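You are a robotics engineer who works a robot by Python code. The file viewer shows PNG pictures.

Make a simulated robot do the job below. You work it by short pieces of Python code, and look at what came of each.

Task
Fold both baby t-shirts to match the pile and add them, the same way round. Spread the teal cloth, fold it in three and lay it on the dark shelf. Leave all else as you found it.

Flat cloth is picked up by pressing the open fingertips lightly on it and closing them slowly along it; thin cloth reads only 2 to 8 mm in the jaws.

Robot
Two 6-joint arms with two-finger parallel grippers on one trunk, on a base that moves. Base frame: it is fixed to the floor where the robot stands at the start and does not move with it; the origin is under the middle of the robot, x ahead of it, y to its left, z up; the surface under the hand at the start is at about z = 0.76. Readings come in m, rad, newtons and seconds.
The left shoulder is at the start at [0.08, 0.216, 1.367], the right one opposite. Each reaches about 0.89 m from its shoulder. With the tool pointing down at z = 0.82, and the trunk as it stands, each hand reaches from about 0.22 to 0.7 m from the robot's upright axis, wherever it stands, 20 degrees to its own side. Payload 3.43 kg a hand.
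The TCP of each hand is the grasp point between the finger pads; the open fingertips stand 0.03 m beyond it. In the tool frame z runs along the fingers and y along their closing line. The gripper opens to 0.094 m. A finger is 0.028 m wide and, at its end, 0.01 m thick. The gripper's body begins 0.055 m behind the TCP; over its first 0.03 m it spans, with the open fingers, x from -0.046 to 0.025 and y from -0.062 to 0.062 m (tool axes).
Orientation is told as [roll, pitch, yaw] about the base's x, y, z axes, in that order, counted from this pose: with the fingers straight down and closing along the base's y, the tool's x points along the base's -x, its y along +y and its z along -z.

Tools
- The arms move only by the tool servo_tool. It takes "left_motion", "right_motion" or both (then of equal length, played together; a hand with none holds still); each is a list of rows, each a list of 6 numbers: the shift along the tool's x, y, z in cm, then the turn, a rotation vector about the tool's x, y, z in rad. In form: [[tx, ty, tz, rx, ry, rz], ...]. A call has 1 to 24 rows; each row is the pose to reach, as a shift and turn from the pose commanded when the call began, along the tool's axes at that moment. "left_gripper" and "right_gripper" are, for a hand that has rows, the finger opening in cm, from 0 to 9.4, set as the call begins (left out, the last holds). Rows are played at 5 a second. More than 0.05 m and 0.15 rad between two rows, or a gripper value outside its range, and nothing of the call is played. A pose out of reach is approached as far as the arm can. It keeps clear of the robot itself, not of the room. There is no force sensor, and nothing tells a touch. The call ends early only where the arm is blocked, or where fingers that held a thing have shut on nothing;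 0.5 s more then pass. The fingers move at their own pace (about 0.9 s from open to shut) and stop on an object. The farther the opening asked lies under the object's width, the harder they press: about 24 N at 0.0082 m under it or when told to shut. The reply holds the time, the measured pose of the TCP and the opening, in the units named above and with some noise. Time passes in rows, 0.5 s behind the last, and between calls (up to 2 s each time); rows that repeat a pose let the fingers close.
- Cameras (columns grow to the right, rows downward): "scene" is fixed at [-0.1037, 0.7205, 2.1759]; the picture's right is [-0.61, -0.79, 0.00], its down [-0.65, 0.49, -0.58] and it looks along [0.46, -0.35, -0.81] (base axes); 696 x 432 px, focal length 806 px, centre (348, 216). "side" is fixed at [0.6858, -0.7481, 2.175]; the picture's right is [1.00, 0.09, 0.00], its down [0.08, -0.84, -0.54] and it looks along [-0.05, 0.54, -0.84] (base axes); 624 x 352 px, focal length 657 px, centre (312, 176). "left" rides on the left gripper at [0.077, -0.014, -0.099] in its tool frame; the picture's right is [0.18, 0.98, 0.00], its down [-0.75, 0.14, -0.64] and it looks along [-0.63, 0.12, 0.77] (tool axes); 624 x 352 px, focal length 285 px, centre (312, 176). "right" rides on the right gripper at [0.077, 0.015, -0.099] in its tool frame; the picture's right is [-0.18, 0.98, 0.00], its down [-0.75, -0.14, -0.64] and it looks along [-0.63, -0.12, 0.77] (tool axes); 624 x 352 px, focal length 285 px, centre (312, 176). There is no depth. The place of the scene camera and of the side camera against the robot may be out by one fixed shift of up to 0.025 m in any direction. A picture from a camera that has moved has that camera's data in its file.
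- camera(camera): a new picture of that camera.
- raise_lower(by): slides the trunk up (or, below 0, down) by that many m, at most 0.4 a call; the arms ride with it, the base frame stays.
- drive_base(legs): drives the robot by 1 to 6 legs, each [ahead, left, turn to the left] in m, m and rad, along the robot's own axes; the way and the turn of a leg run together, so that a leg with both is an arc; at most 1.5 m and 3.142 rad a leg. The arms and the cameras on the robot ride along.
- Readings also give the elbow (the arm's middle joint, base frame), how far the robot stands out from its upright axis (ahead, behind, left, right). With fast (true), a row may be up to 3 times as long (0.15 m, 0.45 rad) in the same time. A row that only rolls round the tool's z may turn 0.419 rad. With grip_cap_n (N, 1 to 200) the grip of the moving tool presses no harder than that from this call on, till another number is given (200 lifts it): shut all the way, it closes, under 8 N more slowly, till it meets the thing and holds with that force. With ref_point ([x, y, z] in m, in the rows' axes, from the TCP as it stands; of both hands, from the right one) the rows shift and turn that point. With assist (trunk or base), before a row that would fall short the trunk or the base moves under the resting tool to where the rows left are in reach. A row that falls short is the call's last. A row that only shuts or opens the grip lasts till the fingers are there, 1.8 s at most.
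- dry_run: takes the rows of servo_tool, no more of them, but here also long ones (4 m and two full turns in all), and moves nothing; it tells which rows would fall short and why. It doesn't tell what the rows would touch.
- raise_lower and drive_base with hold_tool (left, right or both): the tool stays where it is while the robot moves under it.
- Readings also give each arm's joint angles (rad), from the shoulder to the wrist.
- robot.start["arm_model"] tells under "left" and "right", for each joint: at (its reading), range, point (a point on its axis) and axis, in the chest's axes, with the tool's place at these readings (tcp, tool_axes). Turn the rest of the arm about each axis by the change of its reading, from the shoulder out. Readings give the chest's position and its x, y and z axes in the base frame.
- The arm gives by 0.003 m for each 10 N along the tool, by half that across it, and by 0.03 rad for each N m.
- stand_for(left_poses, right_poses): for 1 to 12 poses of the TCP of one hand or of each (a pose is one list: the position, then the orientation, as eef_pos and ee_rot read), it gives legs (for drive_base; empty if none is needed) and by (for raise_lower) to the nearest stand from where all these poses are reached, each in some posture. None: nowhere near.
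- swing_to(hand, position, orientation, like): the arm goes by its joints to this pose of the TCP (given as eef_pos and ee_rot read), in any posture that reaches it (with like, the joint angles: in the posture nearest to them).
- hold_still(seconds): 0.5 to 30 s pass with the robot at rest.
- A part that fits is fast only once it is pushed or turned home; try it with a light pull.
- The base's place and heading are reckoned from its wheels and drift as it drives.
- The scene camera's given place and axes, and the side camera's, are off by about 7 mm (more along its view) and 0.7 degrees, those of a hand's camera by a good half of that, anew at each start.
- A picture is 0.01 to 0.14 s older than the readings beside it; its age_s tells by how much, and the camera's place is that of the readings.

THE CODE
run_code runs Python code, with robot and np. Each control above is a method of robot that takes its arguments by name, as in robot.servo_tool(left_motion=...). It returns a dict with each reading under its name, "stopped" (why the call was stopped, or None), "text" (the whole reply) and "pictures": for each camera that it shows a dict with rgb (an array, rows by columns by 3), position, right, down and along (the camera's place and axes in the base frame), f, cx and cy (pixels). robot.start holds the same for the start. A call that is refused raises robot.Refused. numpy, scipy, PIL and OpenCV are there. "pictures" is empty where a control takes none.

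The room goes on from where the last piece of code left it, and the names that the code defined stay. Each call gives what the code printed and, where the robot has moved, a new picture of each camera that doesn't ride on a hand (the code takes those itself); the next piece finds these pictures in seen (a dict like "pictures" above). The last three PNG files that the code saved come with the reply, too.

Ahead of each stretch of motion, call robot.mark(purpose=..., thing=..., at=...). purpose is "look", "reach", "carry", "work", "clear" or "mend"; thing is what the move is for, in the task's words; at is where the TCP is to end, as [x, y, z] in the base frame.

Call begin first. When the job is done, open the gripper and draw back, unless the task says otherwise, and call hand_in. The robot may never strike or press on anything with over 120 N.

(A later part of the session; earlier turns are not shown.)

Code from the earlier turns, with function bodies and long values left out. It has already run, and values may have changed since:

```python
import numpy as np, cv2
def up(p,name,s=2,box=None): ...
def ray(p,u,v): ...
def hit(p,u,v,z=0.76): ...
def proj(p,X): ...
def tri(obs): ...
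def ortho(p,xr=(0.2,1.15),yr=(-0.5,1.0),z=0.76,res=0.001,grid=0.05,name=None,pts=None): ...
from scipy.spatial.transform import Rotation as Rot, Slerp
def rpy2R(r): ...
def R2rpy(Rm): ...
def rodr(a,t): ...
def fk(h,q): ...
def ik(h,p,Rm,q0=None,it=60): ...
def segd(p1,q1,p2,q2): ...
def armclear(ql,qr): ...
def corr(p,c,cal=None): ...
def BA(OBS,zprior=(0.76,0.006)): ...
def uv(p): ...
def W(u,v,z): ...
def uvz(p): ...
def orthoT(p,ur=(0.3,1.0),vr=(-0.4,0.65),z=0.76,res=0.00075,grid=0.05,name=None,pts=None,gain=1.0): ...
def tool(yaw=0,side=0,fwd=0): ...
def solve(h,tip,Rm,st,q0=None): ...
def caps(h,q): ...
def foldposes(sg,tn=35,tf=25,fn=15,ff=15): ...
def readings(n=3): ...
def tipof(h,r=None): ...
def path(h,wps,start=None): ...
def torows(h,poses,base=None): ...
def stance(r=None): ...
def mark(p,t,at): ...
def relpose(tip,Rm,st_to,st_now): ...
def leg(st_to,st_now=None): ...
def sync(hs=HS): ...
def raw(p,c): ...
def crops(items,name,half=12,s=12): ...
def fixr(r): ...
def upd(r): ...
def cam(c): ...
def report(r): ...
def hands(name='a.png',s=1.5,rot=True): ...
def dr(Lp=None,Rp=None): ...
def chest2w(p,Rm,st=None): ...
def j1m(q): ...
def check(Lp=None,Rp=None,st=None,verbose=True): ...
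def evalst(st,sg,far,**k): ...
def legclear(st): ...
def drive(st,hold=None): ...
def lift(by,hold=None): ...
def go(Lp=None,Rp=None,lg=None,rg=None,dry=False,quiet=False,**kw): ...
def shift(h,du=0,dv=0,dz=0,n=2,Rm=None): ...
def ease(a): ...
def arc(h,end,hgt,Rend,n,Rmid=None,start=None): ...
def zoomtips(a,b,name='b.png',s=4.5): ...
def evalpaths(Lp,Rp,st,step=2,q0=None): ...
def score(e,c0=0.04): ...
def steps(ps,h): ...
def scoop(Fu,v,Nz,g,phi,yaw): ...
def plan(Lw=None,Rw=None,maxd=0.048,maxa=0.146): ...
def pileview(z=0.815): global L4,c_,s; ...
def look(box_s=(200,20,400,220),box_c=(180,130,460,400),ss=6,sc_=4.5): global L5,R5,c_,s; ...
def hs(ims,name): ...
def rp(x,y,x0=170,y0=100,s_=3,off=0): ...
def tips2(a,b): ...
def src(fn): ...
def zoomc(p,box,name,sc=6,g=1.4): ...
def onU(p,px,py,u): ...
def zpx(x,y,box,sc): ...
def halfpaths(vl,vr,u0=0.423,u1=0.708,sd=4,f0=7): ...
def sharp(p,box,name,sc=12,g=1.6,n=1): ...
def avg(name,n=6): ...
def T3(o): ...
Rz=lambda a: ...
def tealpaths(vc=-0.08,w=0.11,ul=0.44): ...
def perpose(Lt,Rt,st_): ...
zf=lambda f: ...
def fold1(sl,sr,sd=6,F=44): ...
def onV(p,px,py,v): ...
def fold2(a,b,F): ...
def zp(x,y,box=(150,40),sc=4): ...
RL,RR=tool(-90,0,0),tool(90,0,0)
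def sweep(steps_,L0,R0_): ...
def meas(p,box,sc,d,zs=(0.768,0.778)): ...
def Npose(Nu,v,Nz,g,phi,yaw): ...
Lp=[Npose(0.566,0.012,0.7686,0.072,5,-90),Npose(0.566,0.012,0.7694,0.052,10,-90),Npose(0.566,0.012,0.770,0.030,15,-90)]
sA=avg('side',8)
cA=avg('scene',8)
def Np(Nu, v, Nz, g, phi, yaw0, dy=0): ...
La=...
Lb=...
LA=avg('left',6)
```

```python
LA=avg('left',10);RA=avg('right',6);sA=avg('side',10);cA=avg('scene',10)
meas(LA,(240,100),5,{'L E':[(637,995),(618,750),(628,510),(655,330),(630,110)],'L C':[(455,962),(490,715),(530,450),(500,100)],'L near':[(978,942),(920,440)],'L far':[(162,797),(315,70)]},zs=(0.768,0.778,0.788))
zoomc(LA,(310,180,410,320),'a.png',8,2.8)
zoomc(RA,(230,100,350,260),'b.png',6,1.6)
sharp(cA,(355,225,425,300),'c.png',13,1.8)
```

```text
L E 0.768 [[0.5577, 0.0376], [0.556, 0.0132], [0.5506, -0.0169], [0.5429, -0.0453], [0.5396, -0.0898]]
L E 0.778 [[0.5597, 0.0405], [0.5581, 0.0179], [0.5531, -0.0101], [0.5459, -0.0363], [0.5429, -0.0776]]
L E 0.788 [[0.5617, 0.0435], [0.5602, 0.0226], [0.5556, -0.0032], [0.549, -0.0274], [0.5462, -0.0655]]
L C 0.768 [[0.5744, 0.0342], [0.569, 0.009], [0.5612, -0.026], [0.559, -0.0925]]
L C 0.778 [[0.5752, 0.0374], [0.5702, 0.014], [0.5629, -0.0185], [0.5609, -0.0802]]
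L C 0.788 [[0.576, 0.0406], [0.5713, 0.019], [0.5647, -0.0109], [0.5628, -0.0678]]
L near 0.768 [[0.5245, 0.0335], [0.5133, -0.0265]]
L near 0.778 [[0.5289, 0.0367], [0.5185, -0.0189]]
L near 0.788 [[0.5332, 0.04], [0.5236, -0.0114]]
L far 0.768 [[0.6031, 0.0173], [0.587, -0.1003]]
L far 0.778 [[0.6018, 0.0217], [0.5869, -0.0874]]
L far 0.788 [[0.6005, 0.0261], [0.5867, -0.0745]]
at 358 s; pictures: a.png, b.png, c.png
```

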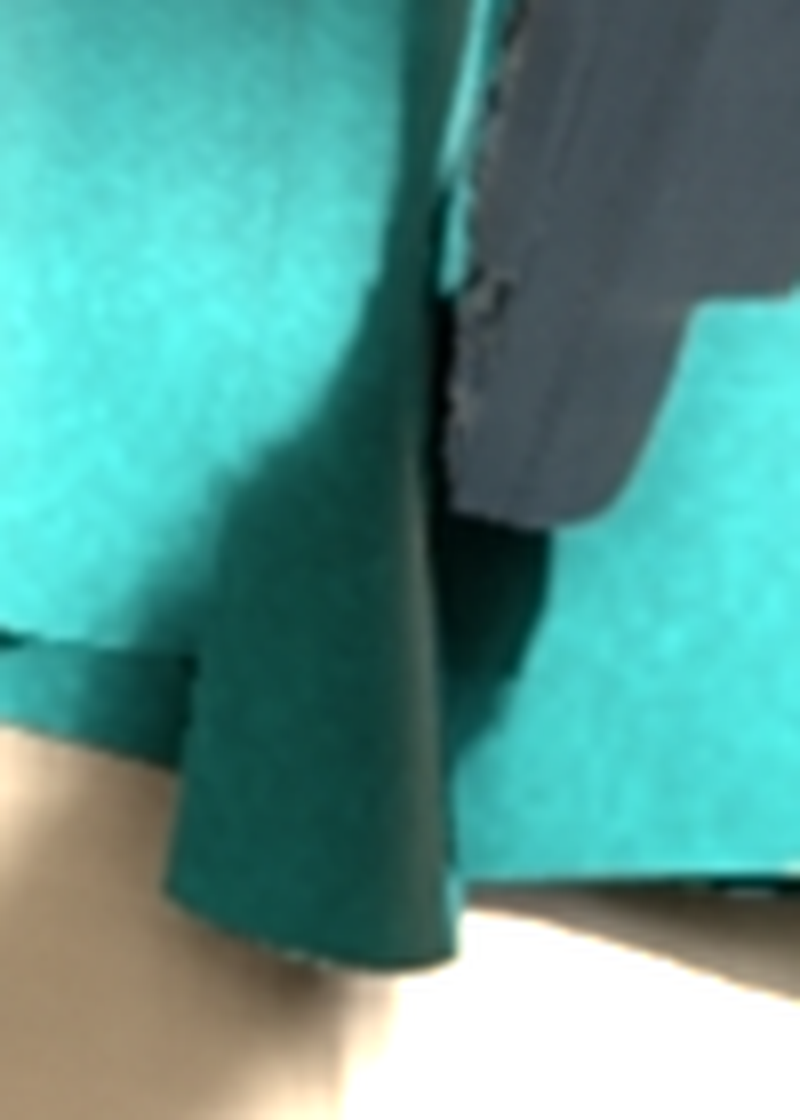

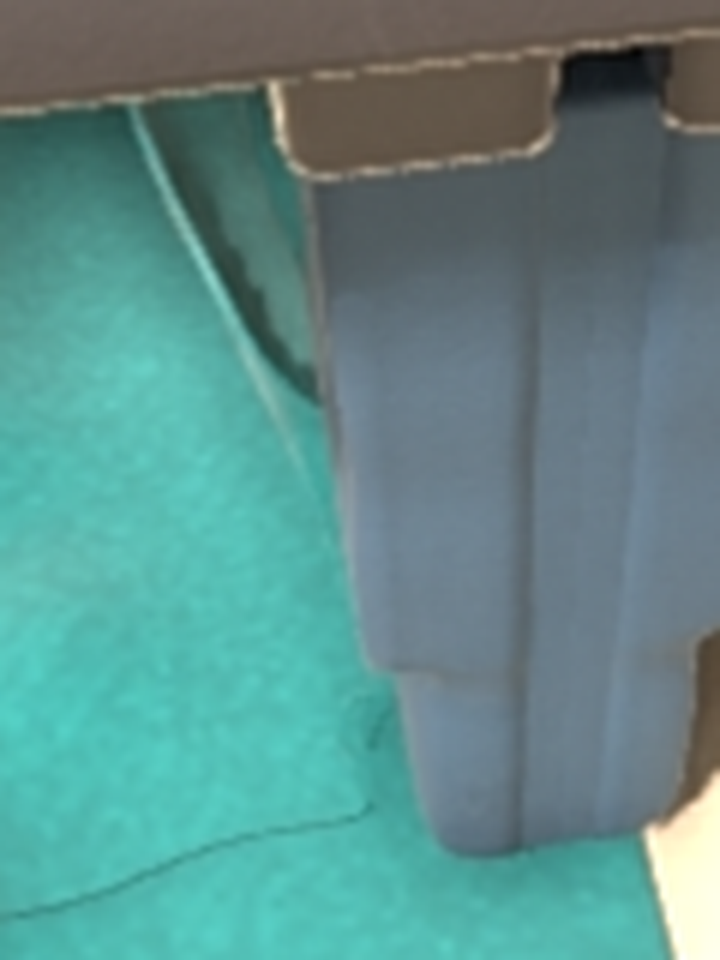

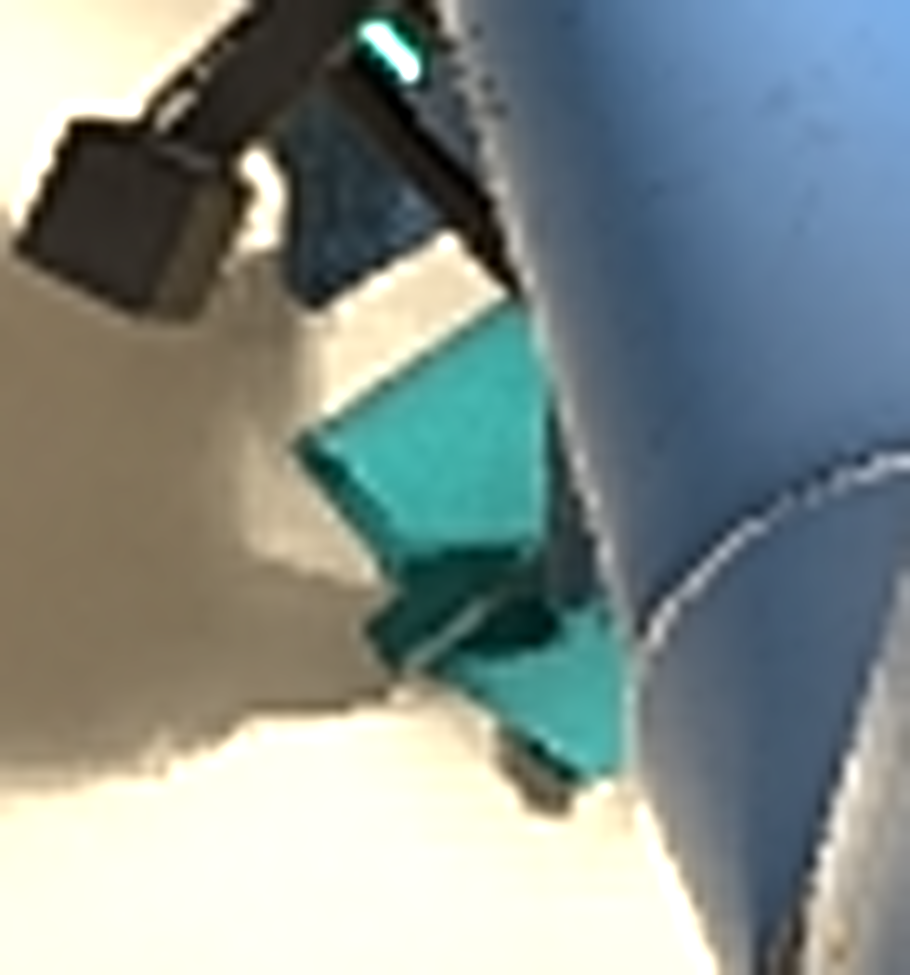

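```python
Lp=[Np(0.5550,0,0.7718,0.058,4,-90,-12),Np(0.5548,0,0.772,0.042,8,-90,-12),Np(0.5548,0,0.772,0.024,10,-90,-12)]
mark('reach','teal cloth',Lp[-1][0])
go(Lp,None,lg=2.4)
LA=avg('left',6)
zoomc(LA,(240,120,440,320),'a.png',5,2.4)
```

```text
left tip [ 0.5657 -0.0027  0.7749] err mm [-0.7 -0.2  0.8] gap 0.0245
right tip [ 0.5751 -0.1927  0.7622] err mm [0.1 0.3 1.4] gap 0.0
t 359.1 stopped None stance [  0.168   0.021 -14.583   1.445]
at 359 s; pictures: scene, side, a.png
```

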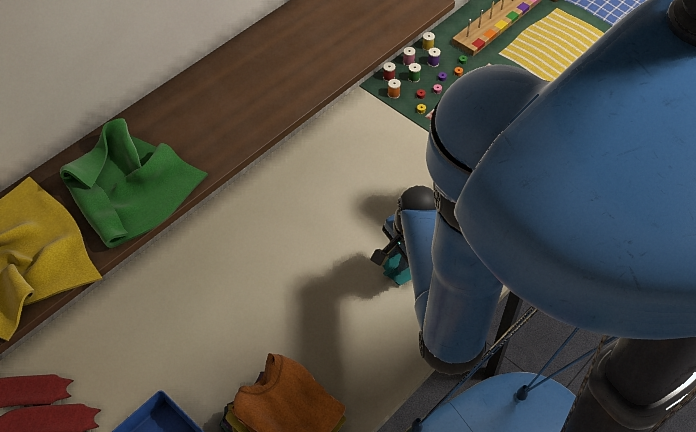

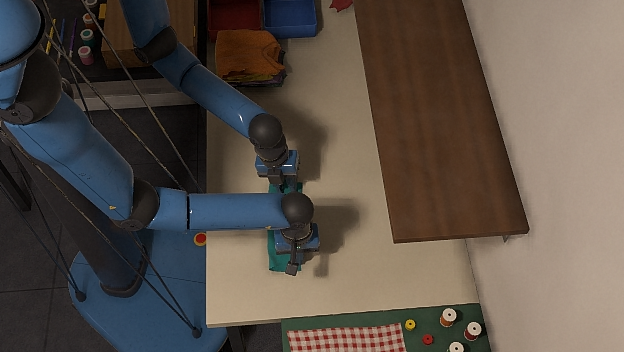

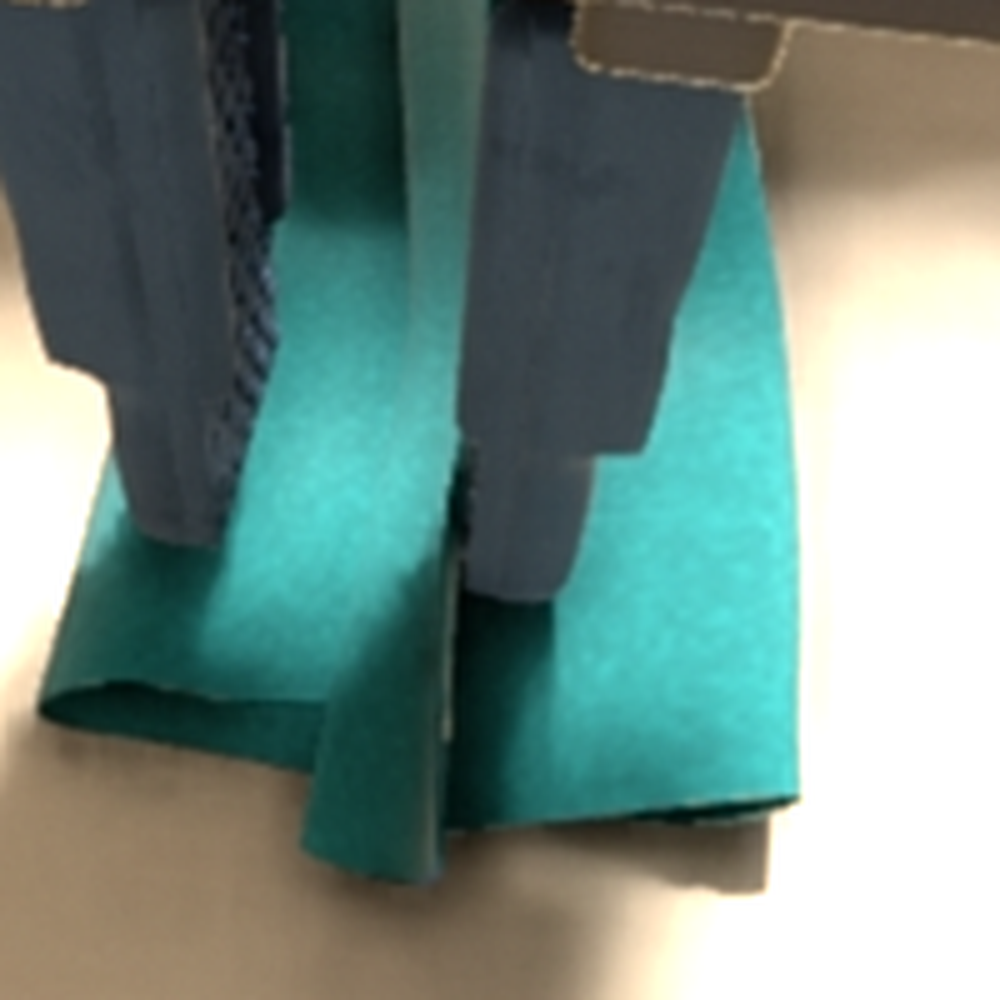

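```python
Lp=[Np(0.5548,0,0.7718,0.022,10,-90,-12),Np(0.5552,0,0.7714,0.010,10,-90,-12),Np(0.5560,0,0.7714,0.001,10,-90,-12)]
go(Lp,None,lg=0)
LA=avg('left',6)
zoomc(LA,(240,120,440,320),'a.png',5,2.4)
```

```text
left tip [ 0.5558 -0.      0.7725] err mm [-0.7  0.1  1. ] gap 0.0018
right tip [ 0.575  -0.1926  0.7622] err mm [-0.   0.4  1.4] gap 0.0
t 360.0 stopped None stance [  0.168   0.021 -14.583   1.445]
at 360 s; pictures: scene, side, a.png
```

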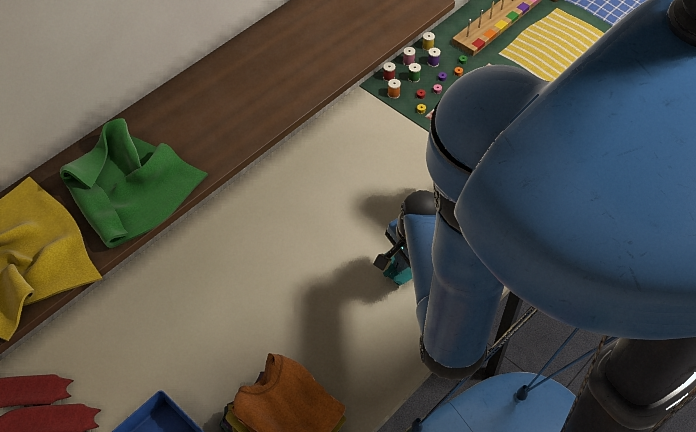

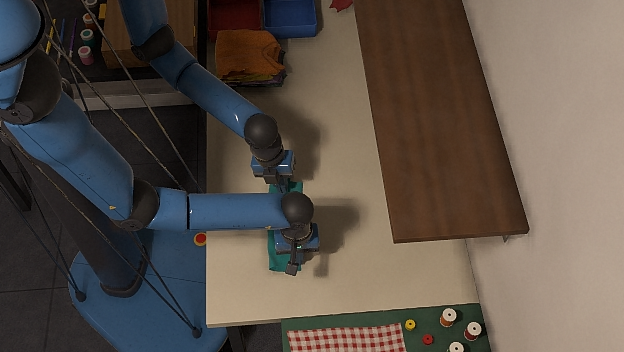

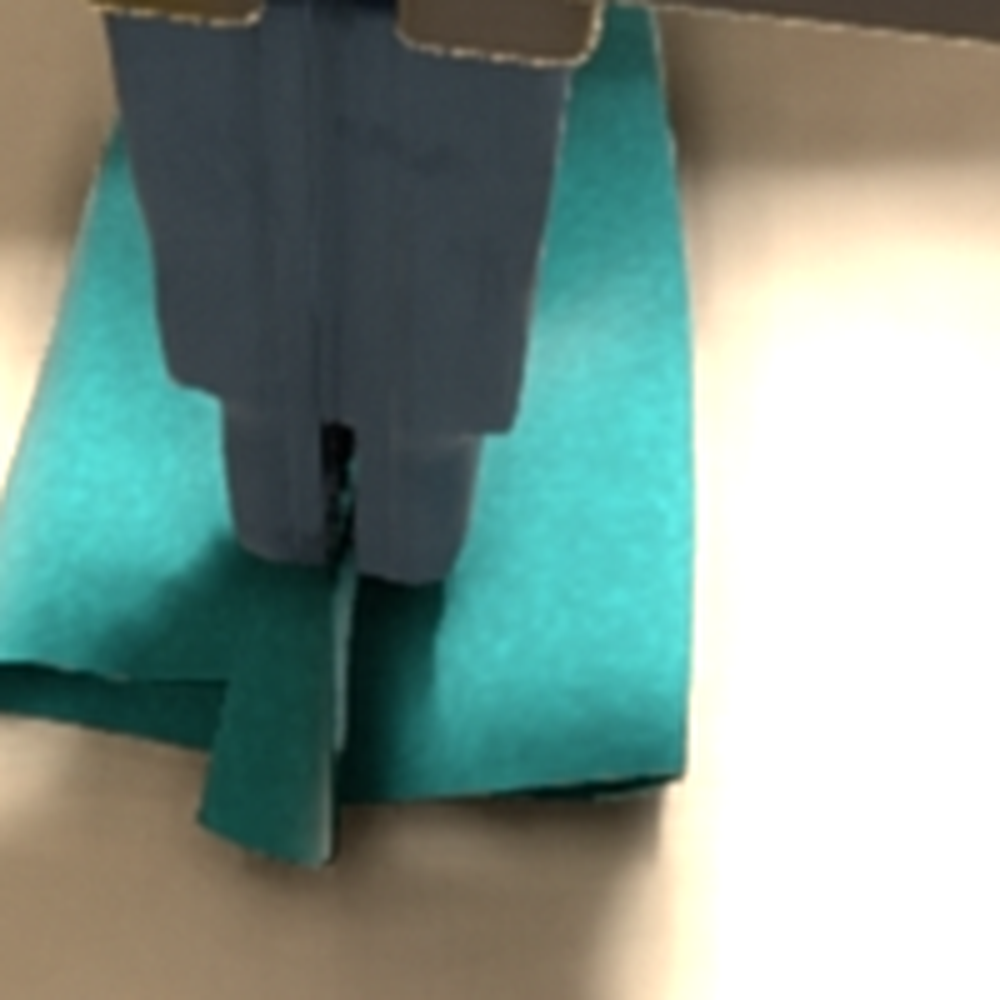

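```python
Q=Rot.from_euler('z',-12,degrees=True).as_matrix()
Lp,_=plan([(2,W(0.559,-0.0005,0.785),Q@tool(-90,0,4)),(5,W(0.571,-0.002,0.797),Q@tool(-90,0,-8))],None)
print(evalpaths(Lp,[tipof('right')]*len(Lp),stance(),1))
mark('work','teal cloth',Lp[-1][0])
go(Lp,None)
LA=avg('left',6);RA=avg('right',4);cA=avg('scene',8)
zoomc(LA,(210,120,440,352),'a.png',4.5,2.2)
zoomc(RA,(150,80,430,352),'b.png',3.5,1.4)
sharp(cA,(355,225,425,300),'c.png',12,1.8)
```

```text
(0.088, 0.568, 1.27, 1.638, 0.123)
left tip [ 0.5709 -0.0016  0.7983] err mm [-0.1  0.4  1.3] gap 0.0018
right tip [ 0.5751 -0.1926  0.7622] err mm [0.1 0.4 1.4] gap 0.0
t 361.3 stopped None stance [  0.168   0.021 -14.583   1.445]
at 361 s; pictures: scene, side, a.png, b.png, c.png
```

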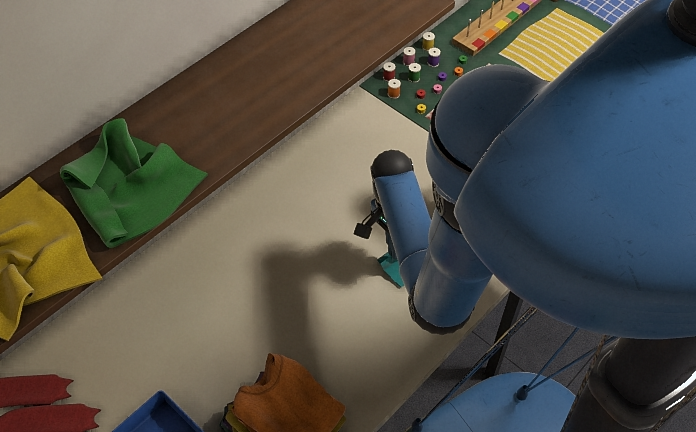

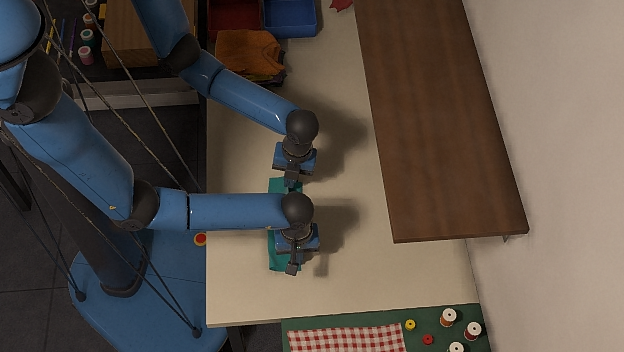

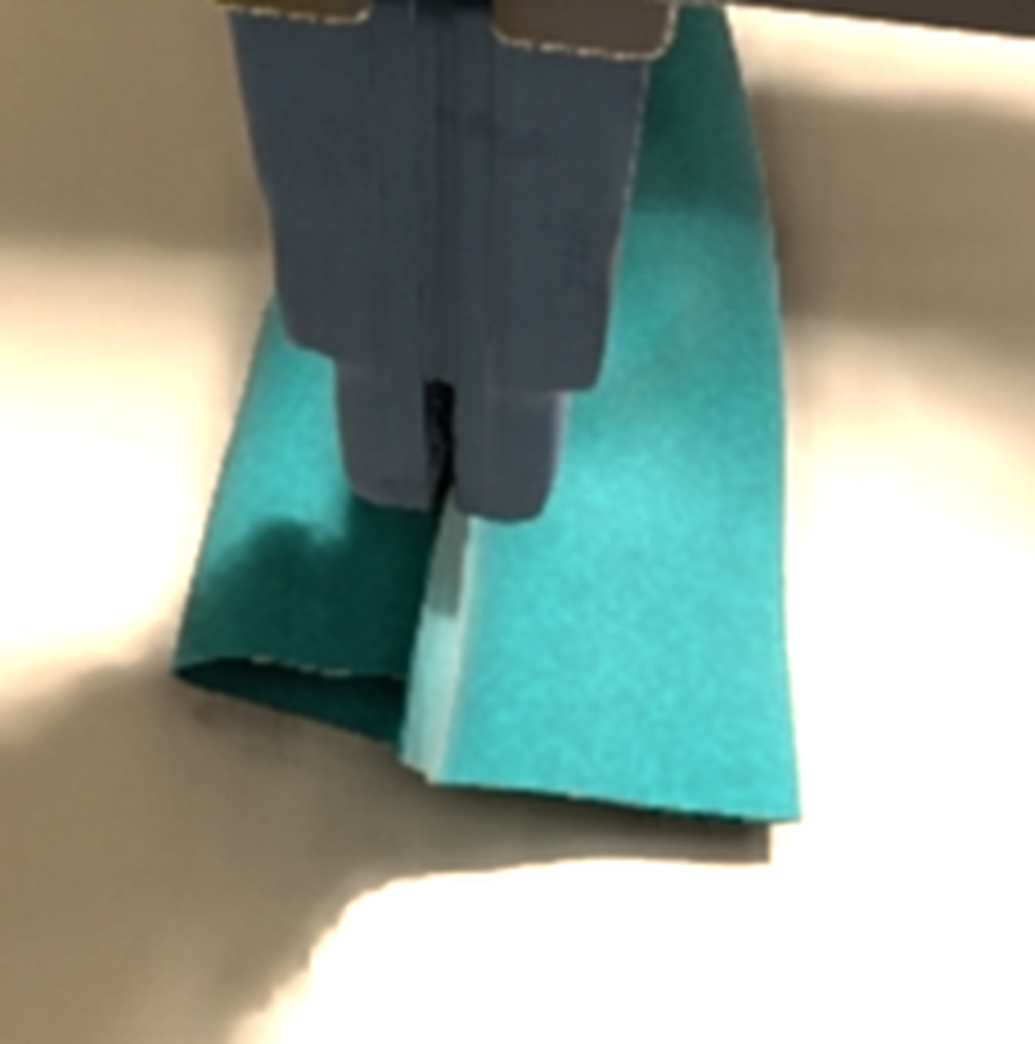

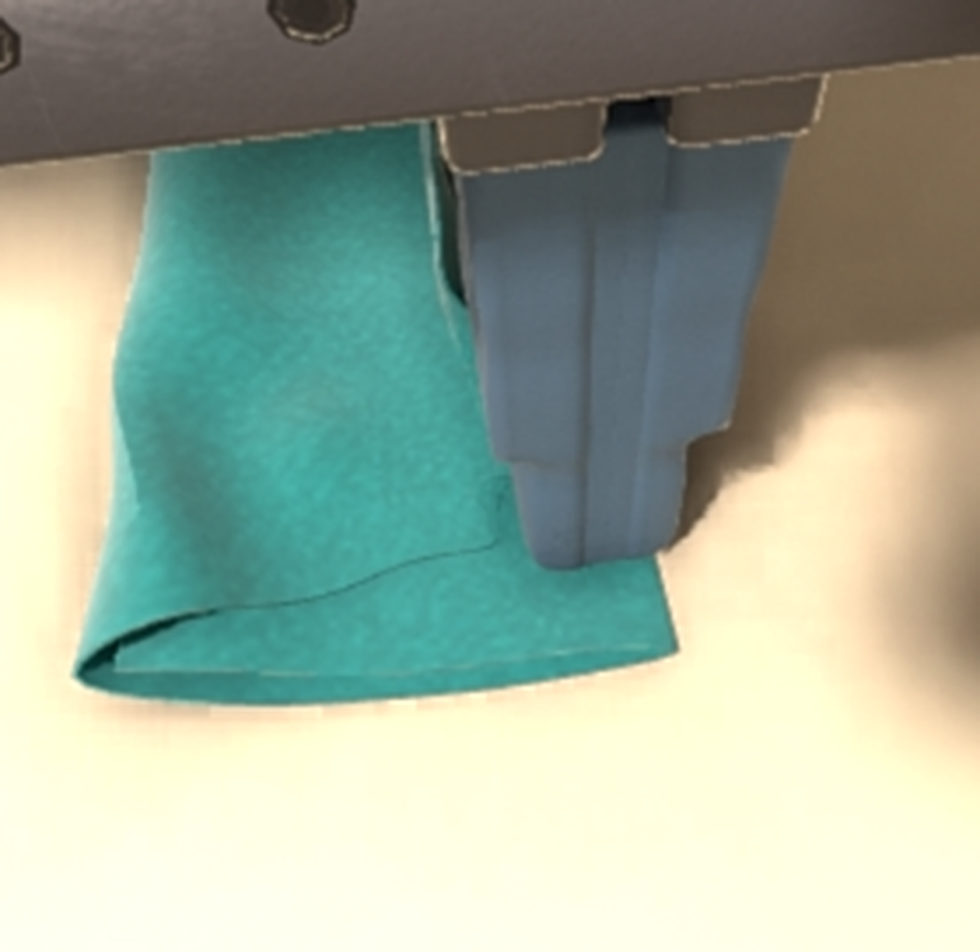

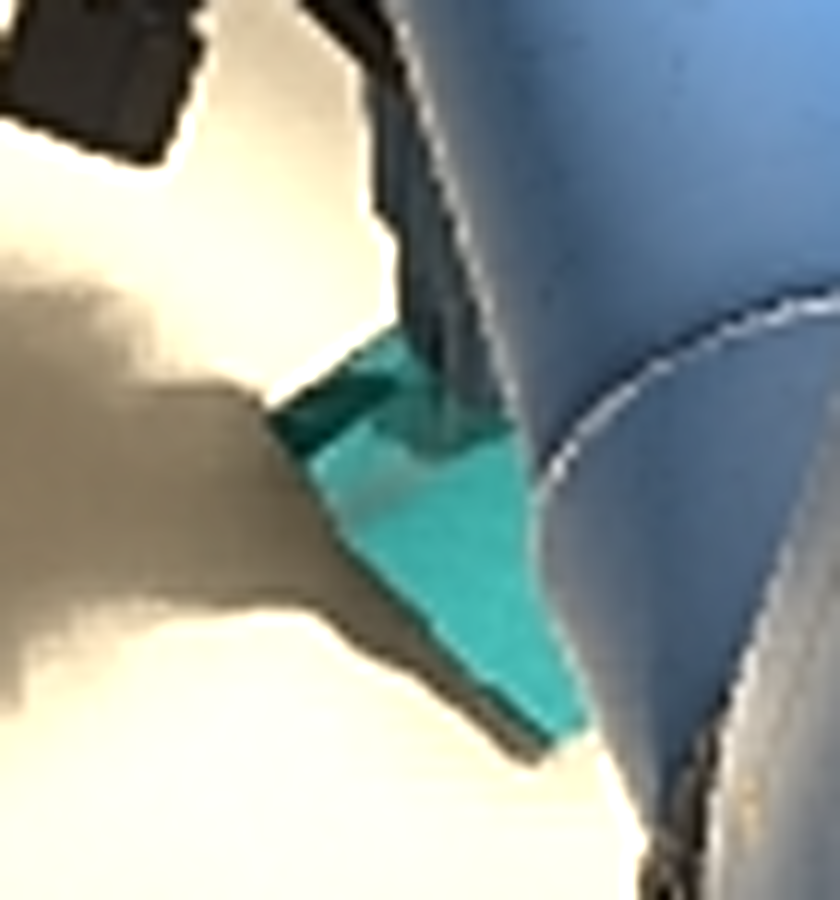

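```python
Lp,_=plan([(2,W(0.581,-0.004,0.787),Q@tool(-90,0,-12)),(5,W(0.5865,-0.005,0.768),Q@tool(-90,0,-8))],None)
print(evalpaths(Lp,[tipof('right')]*len(Lp),stance(),1))
mark('work','teal cloth',Lp[-1][0])
go(Lp,None)
LA=avg('left',6);RA=avg('right',4);cA=avg('scene',8);sA=avg('side',6)
zoomc(LA,(210,90,460,330),'a.png',4.5,2.0)
zoomc(RA,(150,80,430,352),'b.png',3.5,1.4)
sharp(sA,(245,165,345,280),'c.png',9,1.8)
```

```text
(0.084, 0.621, 1.271, 1.644, 0.11)
left tip [ 0.586  -0.0051  0.7693] err mm [-0.5 -0.1  1.3] gap 0.0018
right tip [ 0.575  -0.1926  0.7622] err mm [-0.   0.4  1.4] gap 0.0
t 362.7 stopped None stance [  0.168   0.021 -14.583   1.445]
at 363 s; pictures: scene, side, a.png, b.png, c.png
```

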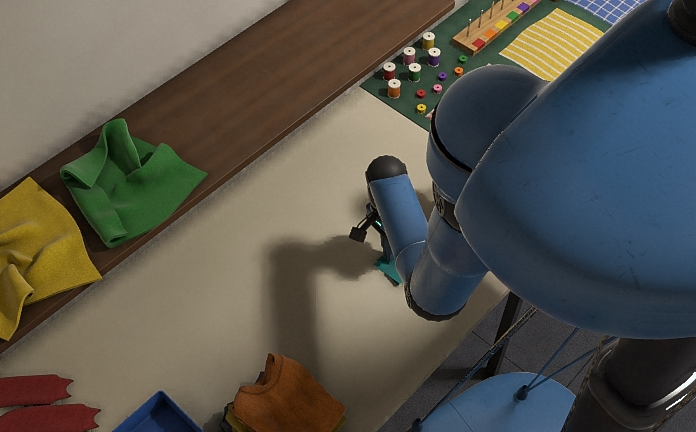

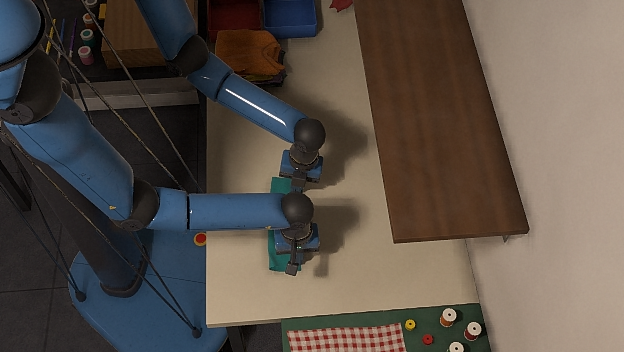

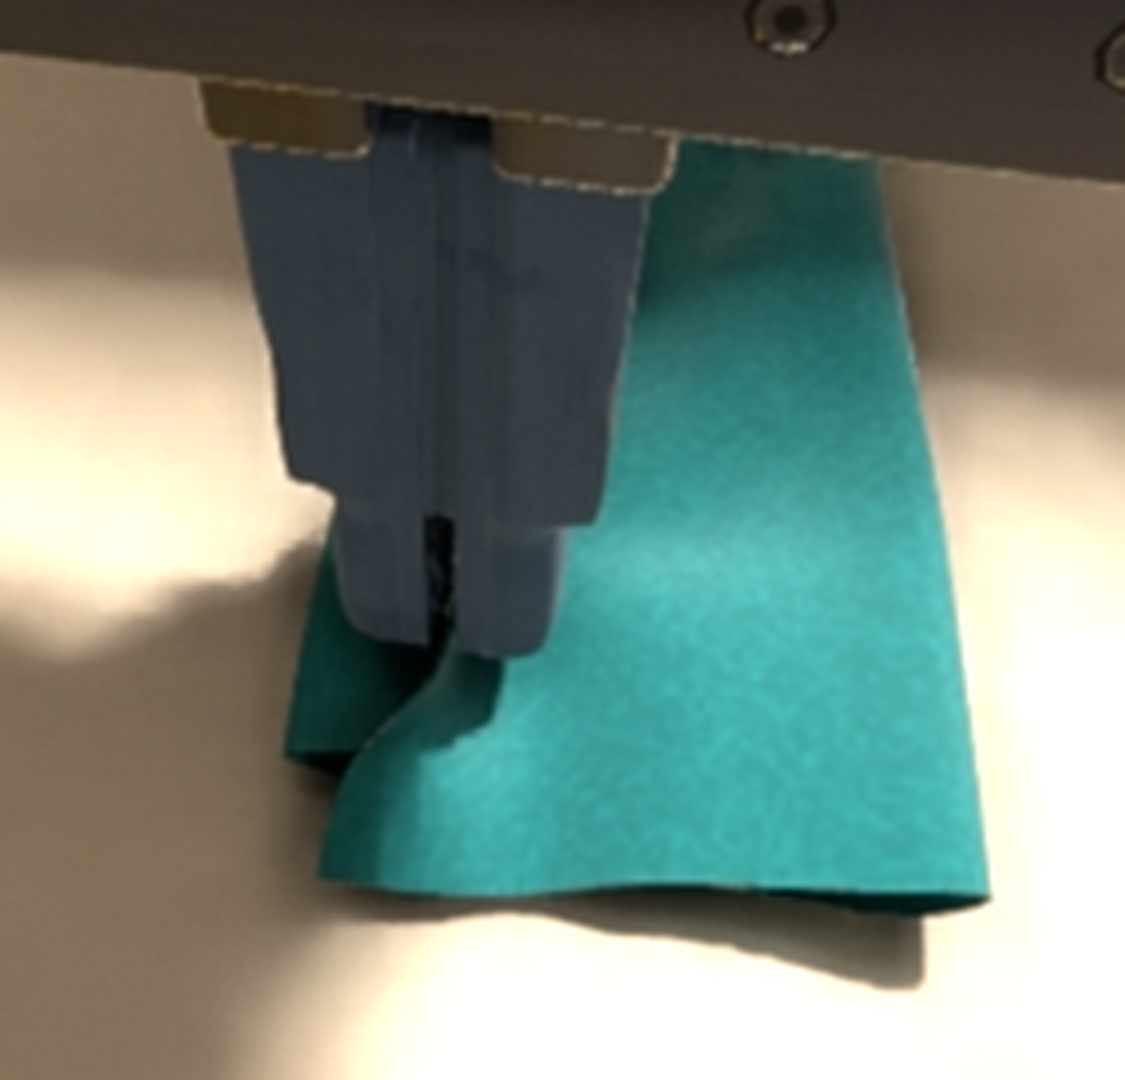

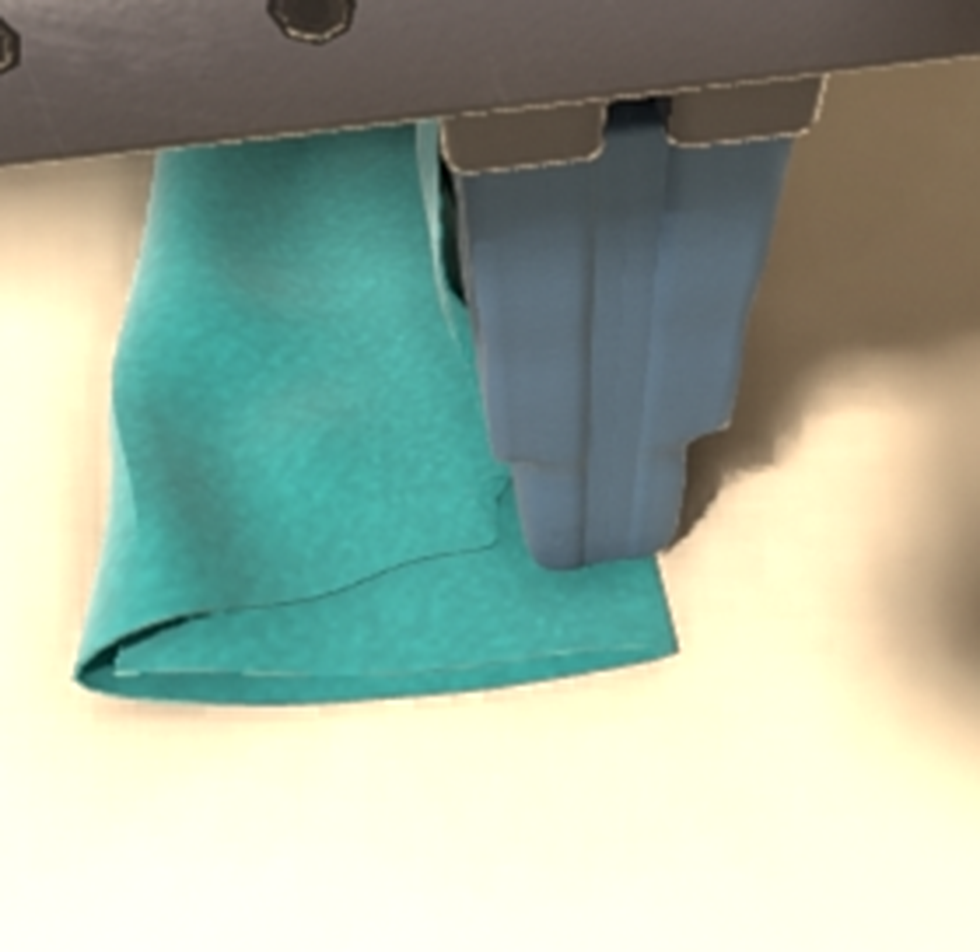

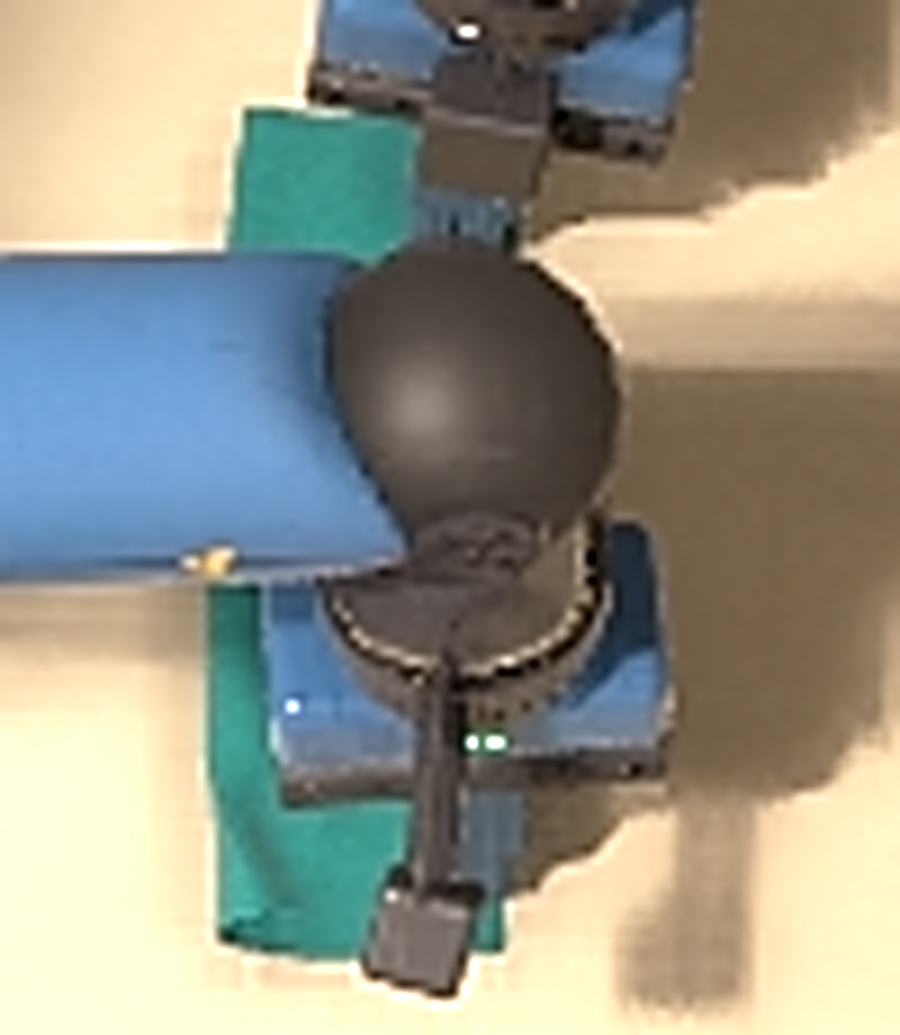

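```python
Lp=[Np(0.586,-0.005,0.7685,0.002,-4,-90,-12),Np(0.587,-0.005,0.768,0.020,-1,-90,-12),Np(0.590,-0.005,0.767,0.038,0,-90,-12),Np(0.590,-0.005,0.7645,0.040,0,-90,-12),Np(0.590,-0.005,0.7618,0.040,0,-90,-12)]
_,Rp=plan(None,[(2,W(0.575,-0.193,0.781),RR),(5,W(0.570,-0.180,0.797),RR)])
print(evalpaths(Lp,Rp,stance(),1))
mark('work','teal cloth',Rp[-1][0])
go(Lp,Rp,lg=4.0,rg=5.8)
LA=avg('left',6);RA=avg('right',6);sA=avg('side',6)
zoomc(LA,(230,70,500,330),'a.png',4,1.8)
zoomc(RA,(170,70,450,352),'b.png',4,1.4)
sharp(sA,(245,165,345,280),'c.png',9,1.8)
```

```text
(0.076, 0.626, 1.294, 1.513, 0.135)
left tip [ 0.6092 -0.0094  0.7627] err mm [-0.3 -0.3  0.9] gap 0.0398
right tip [ 0.5692 -0.18    0.7972] err mm [-0.8  0.   0.2] gap 0.058
t 364.1 stopped None stance [  0.168   0.021 -14.583   1.445]
at 364 s; pictures: scene, side, a.png, b.png, c.png
```

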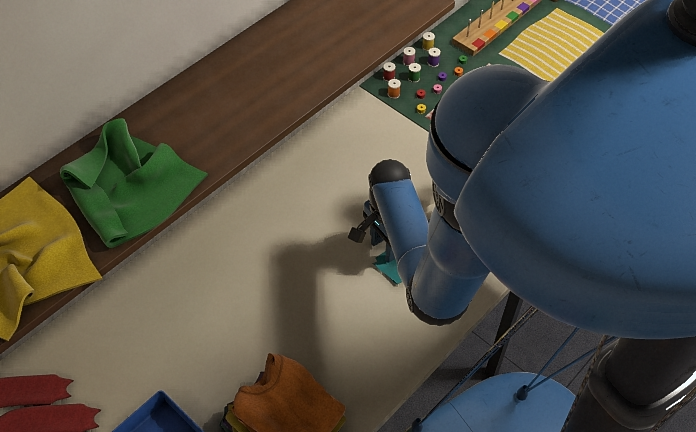

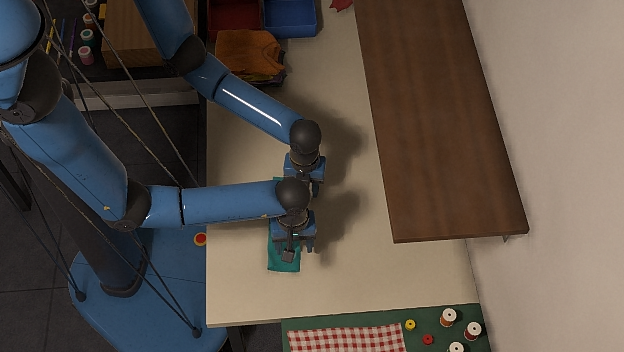

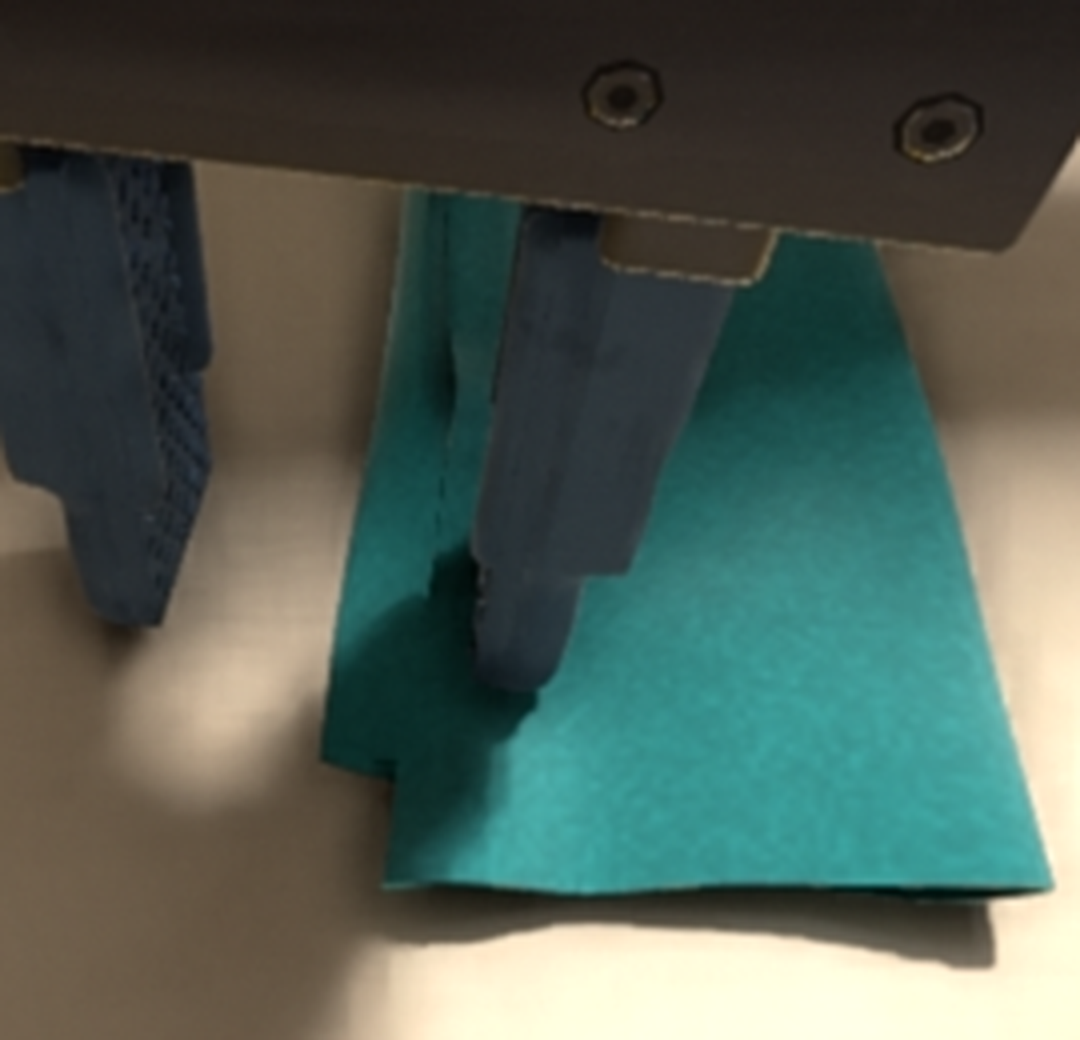

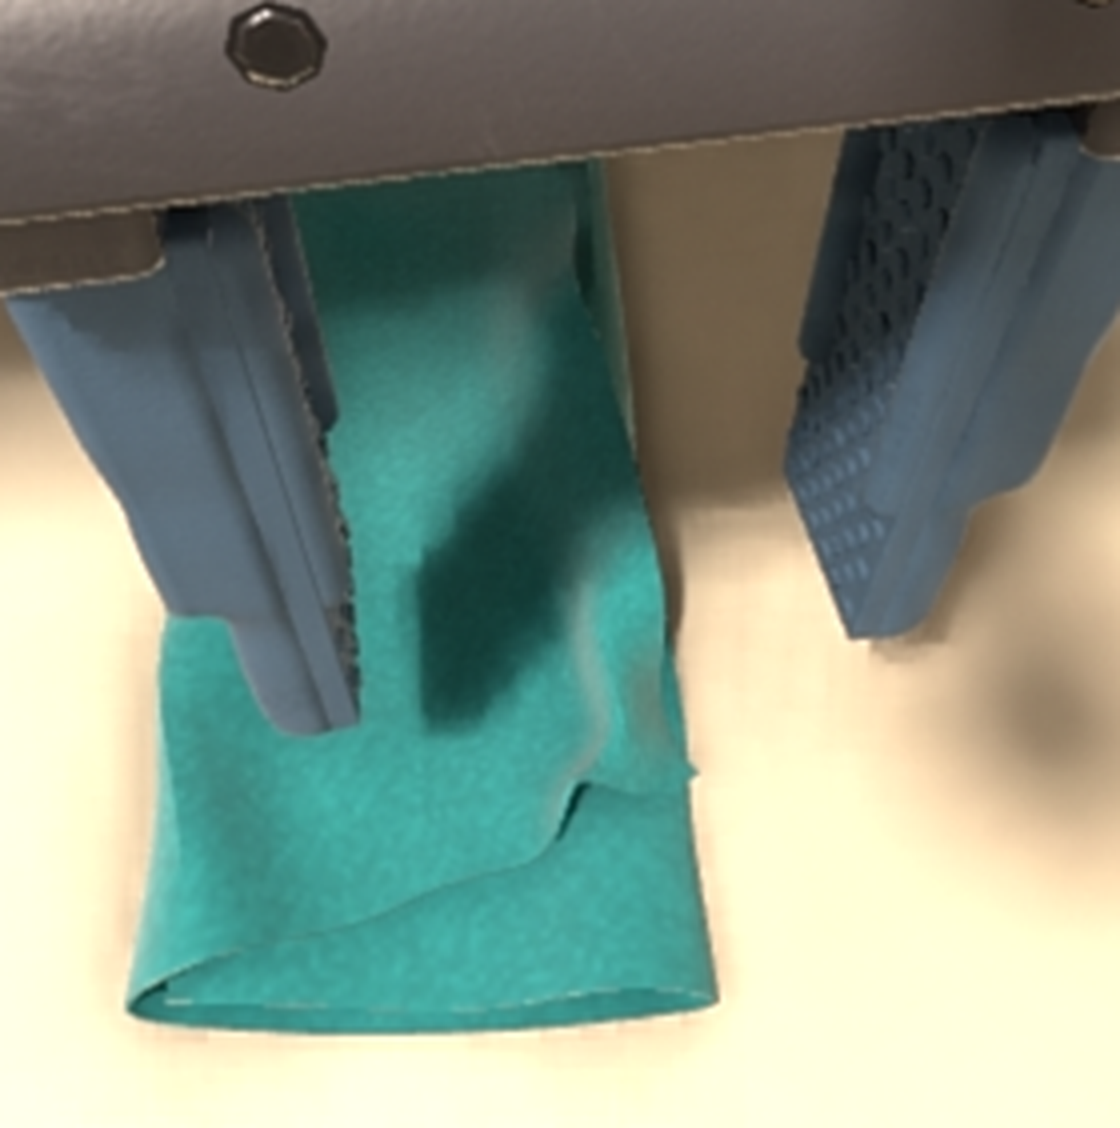

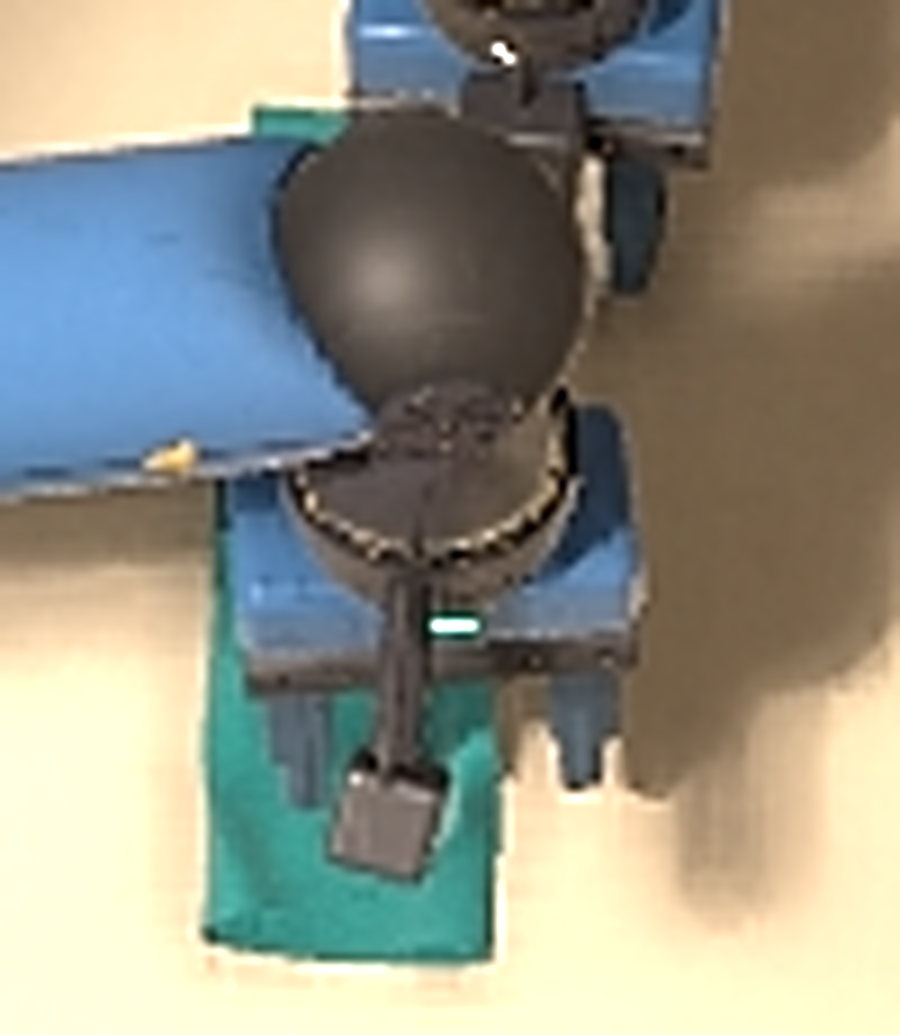

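```python
meas(LA,(230,70),4,{'L near':[(1053,886),(1000,700),(945,480),(875,245)],'L far':[(322,762),(365,480),(402,195)],'L flapcorner':[(385,885)],'L flapedge':[(395,775),(432,590),(452,400),(445,200)]},zs=(0.766,))
meas(RA,(170,70),4,{'R near':[(128,1008),(150,860),(160,720),(165,630)],'R inner':[(167,1000)],'R far':[(717,997),(685,760),(660,560),(635,430),(600,165)],'R flap side':[(300,935),(440,885),(545,850),(580,785),(650,795),(697,770)],'R flapedge':[(665,640),(600,335),(572,260)]},zs=(0.766,))
i1=orthoT(RA,ur=(0.46,0.64),vr=(-0.25,0.06),z=0.768,res=0.0003,grid=0.02,gain=1.3)
i2=orthoT(LA,ur=(0.46,0.64),vr=(-0.25,0.06),z=0.768,res=0.0003,grid=0.02,gain=1.6)
from PIL import Image
Image.fromarray(np.vstack([i1,i2])).save('a.png')
```

```text
L near 0.766 [[0.5284, 0.034], [0.5252, 0.0115], [0.5193, -0.0225], [0.5125, -0.0728]]
L far 0.766 [[0.6101, 0.0174], [0.6029, -0.0247], [0.5931, -0.0883]]
L flapcorner 0.766 [[0.6034, 0.0319]]
L flapedge 0.766 [[0.6014, 0.0192], [0.5948, -0.0062], [0.5889, -0.0395], [0.5855, -0.0867]]
R near 0.766 [[0.5073, -0.2109], [0.5092, -0.1925], [0.5096, -0.1718], [0.5098, -0.1565]]
R inner 0.766 [[0.5121, -0.2108]]
R far 0.766 [[0.5805, -0.2233], [0.5843, -0.1921], [0.5888, -0.1581], [0.591, -0.1304], [0.6003, -0.0542]]
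R flap side 0.766 [[0.5289, -0.2061], [0.5476, -0.2031], [0.5623, -0.2011], [0.5687, -0.193], [0.5782, -0.1962], [0.5856, -0.1939]]
R flapedge 0.766 [[0.5861, -0.1726], [0.5896, -0.106], [0.5883, -0.0839]]
at 364 s; pictures: a.png
```

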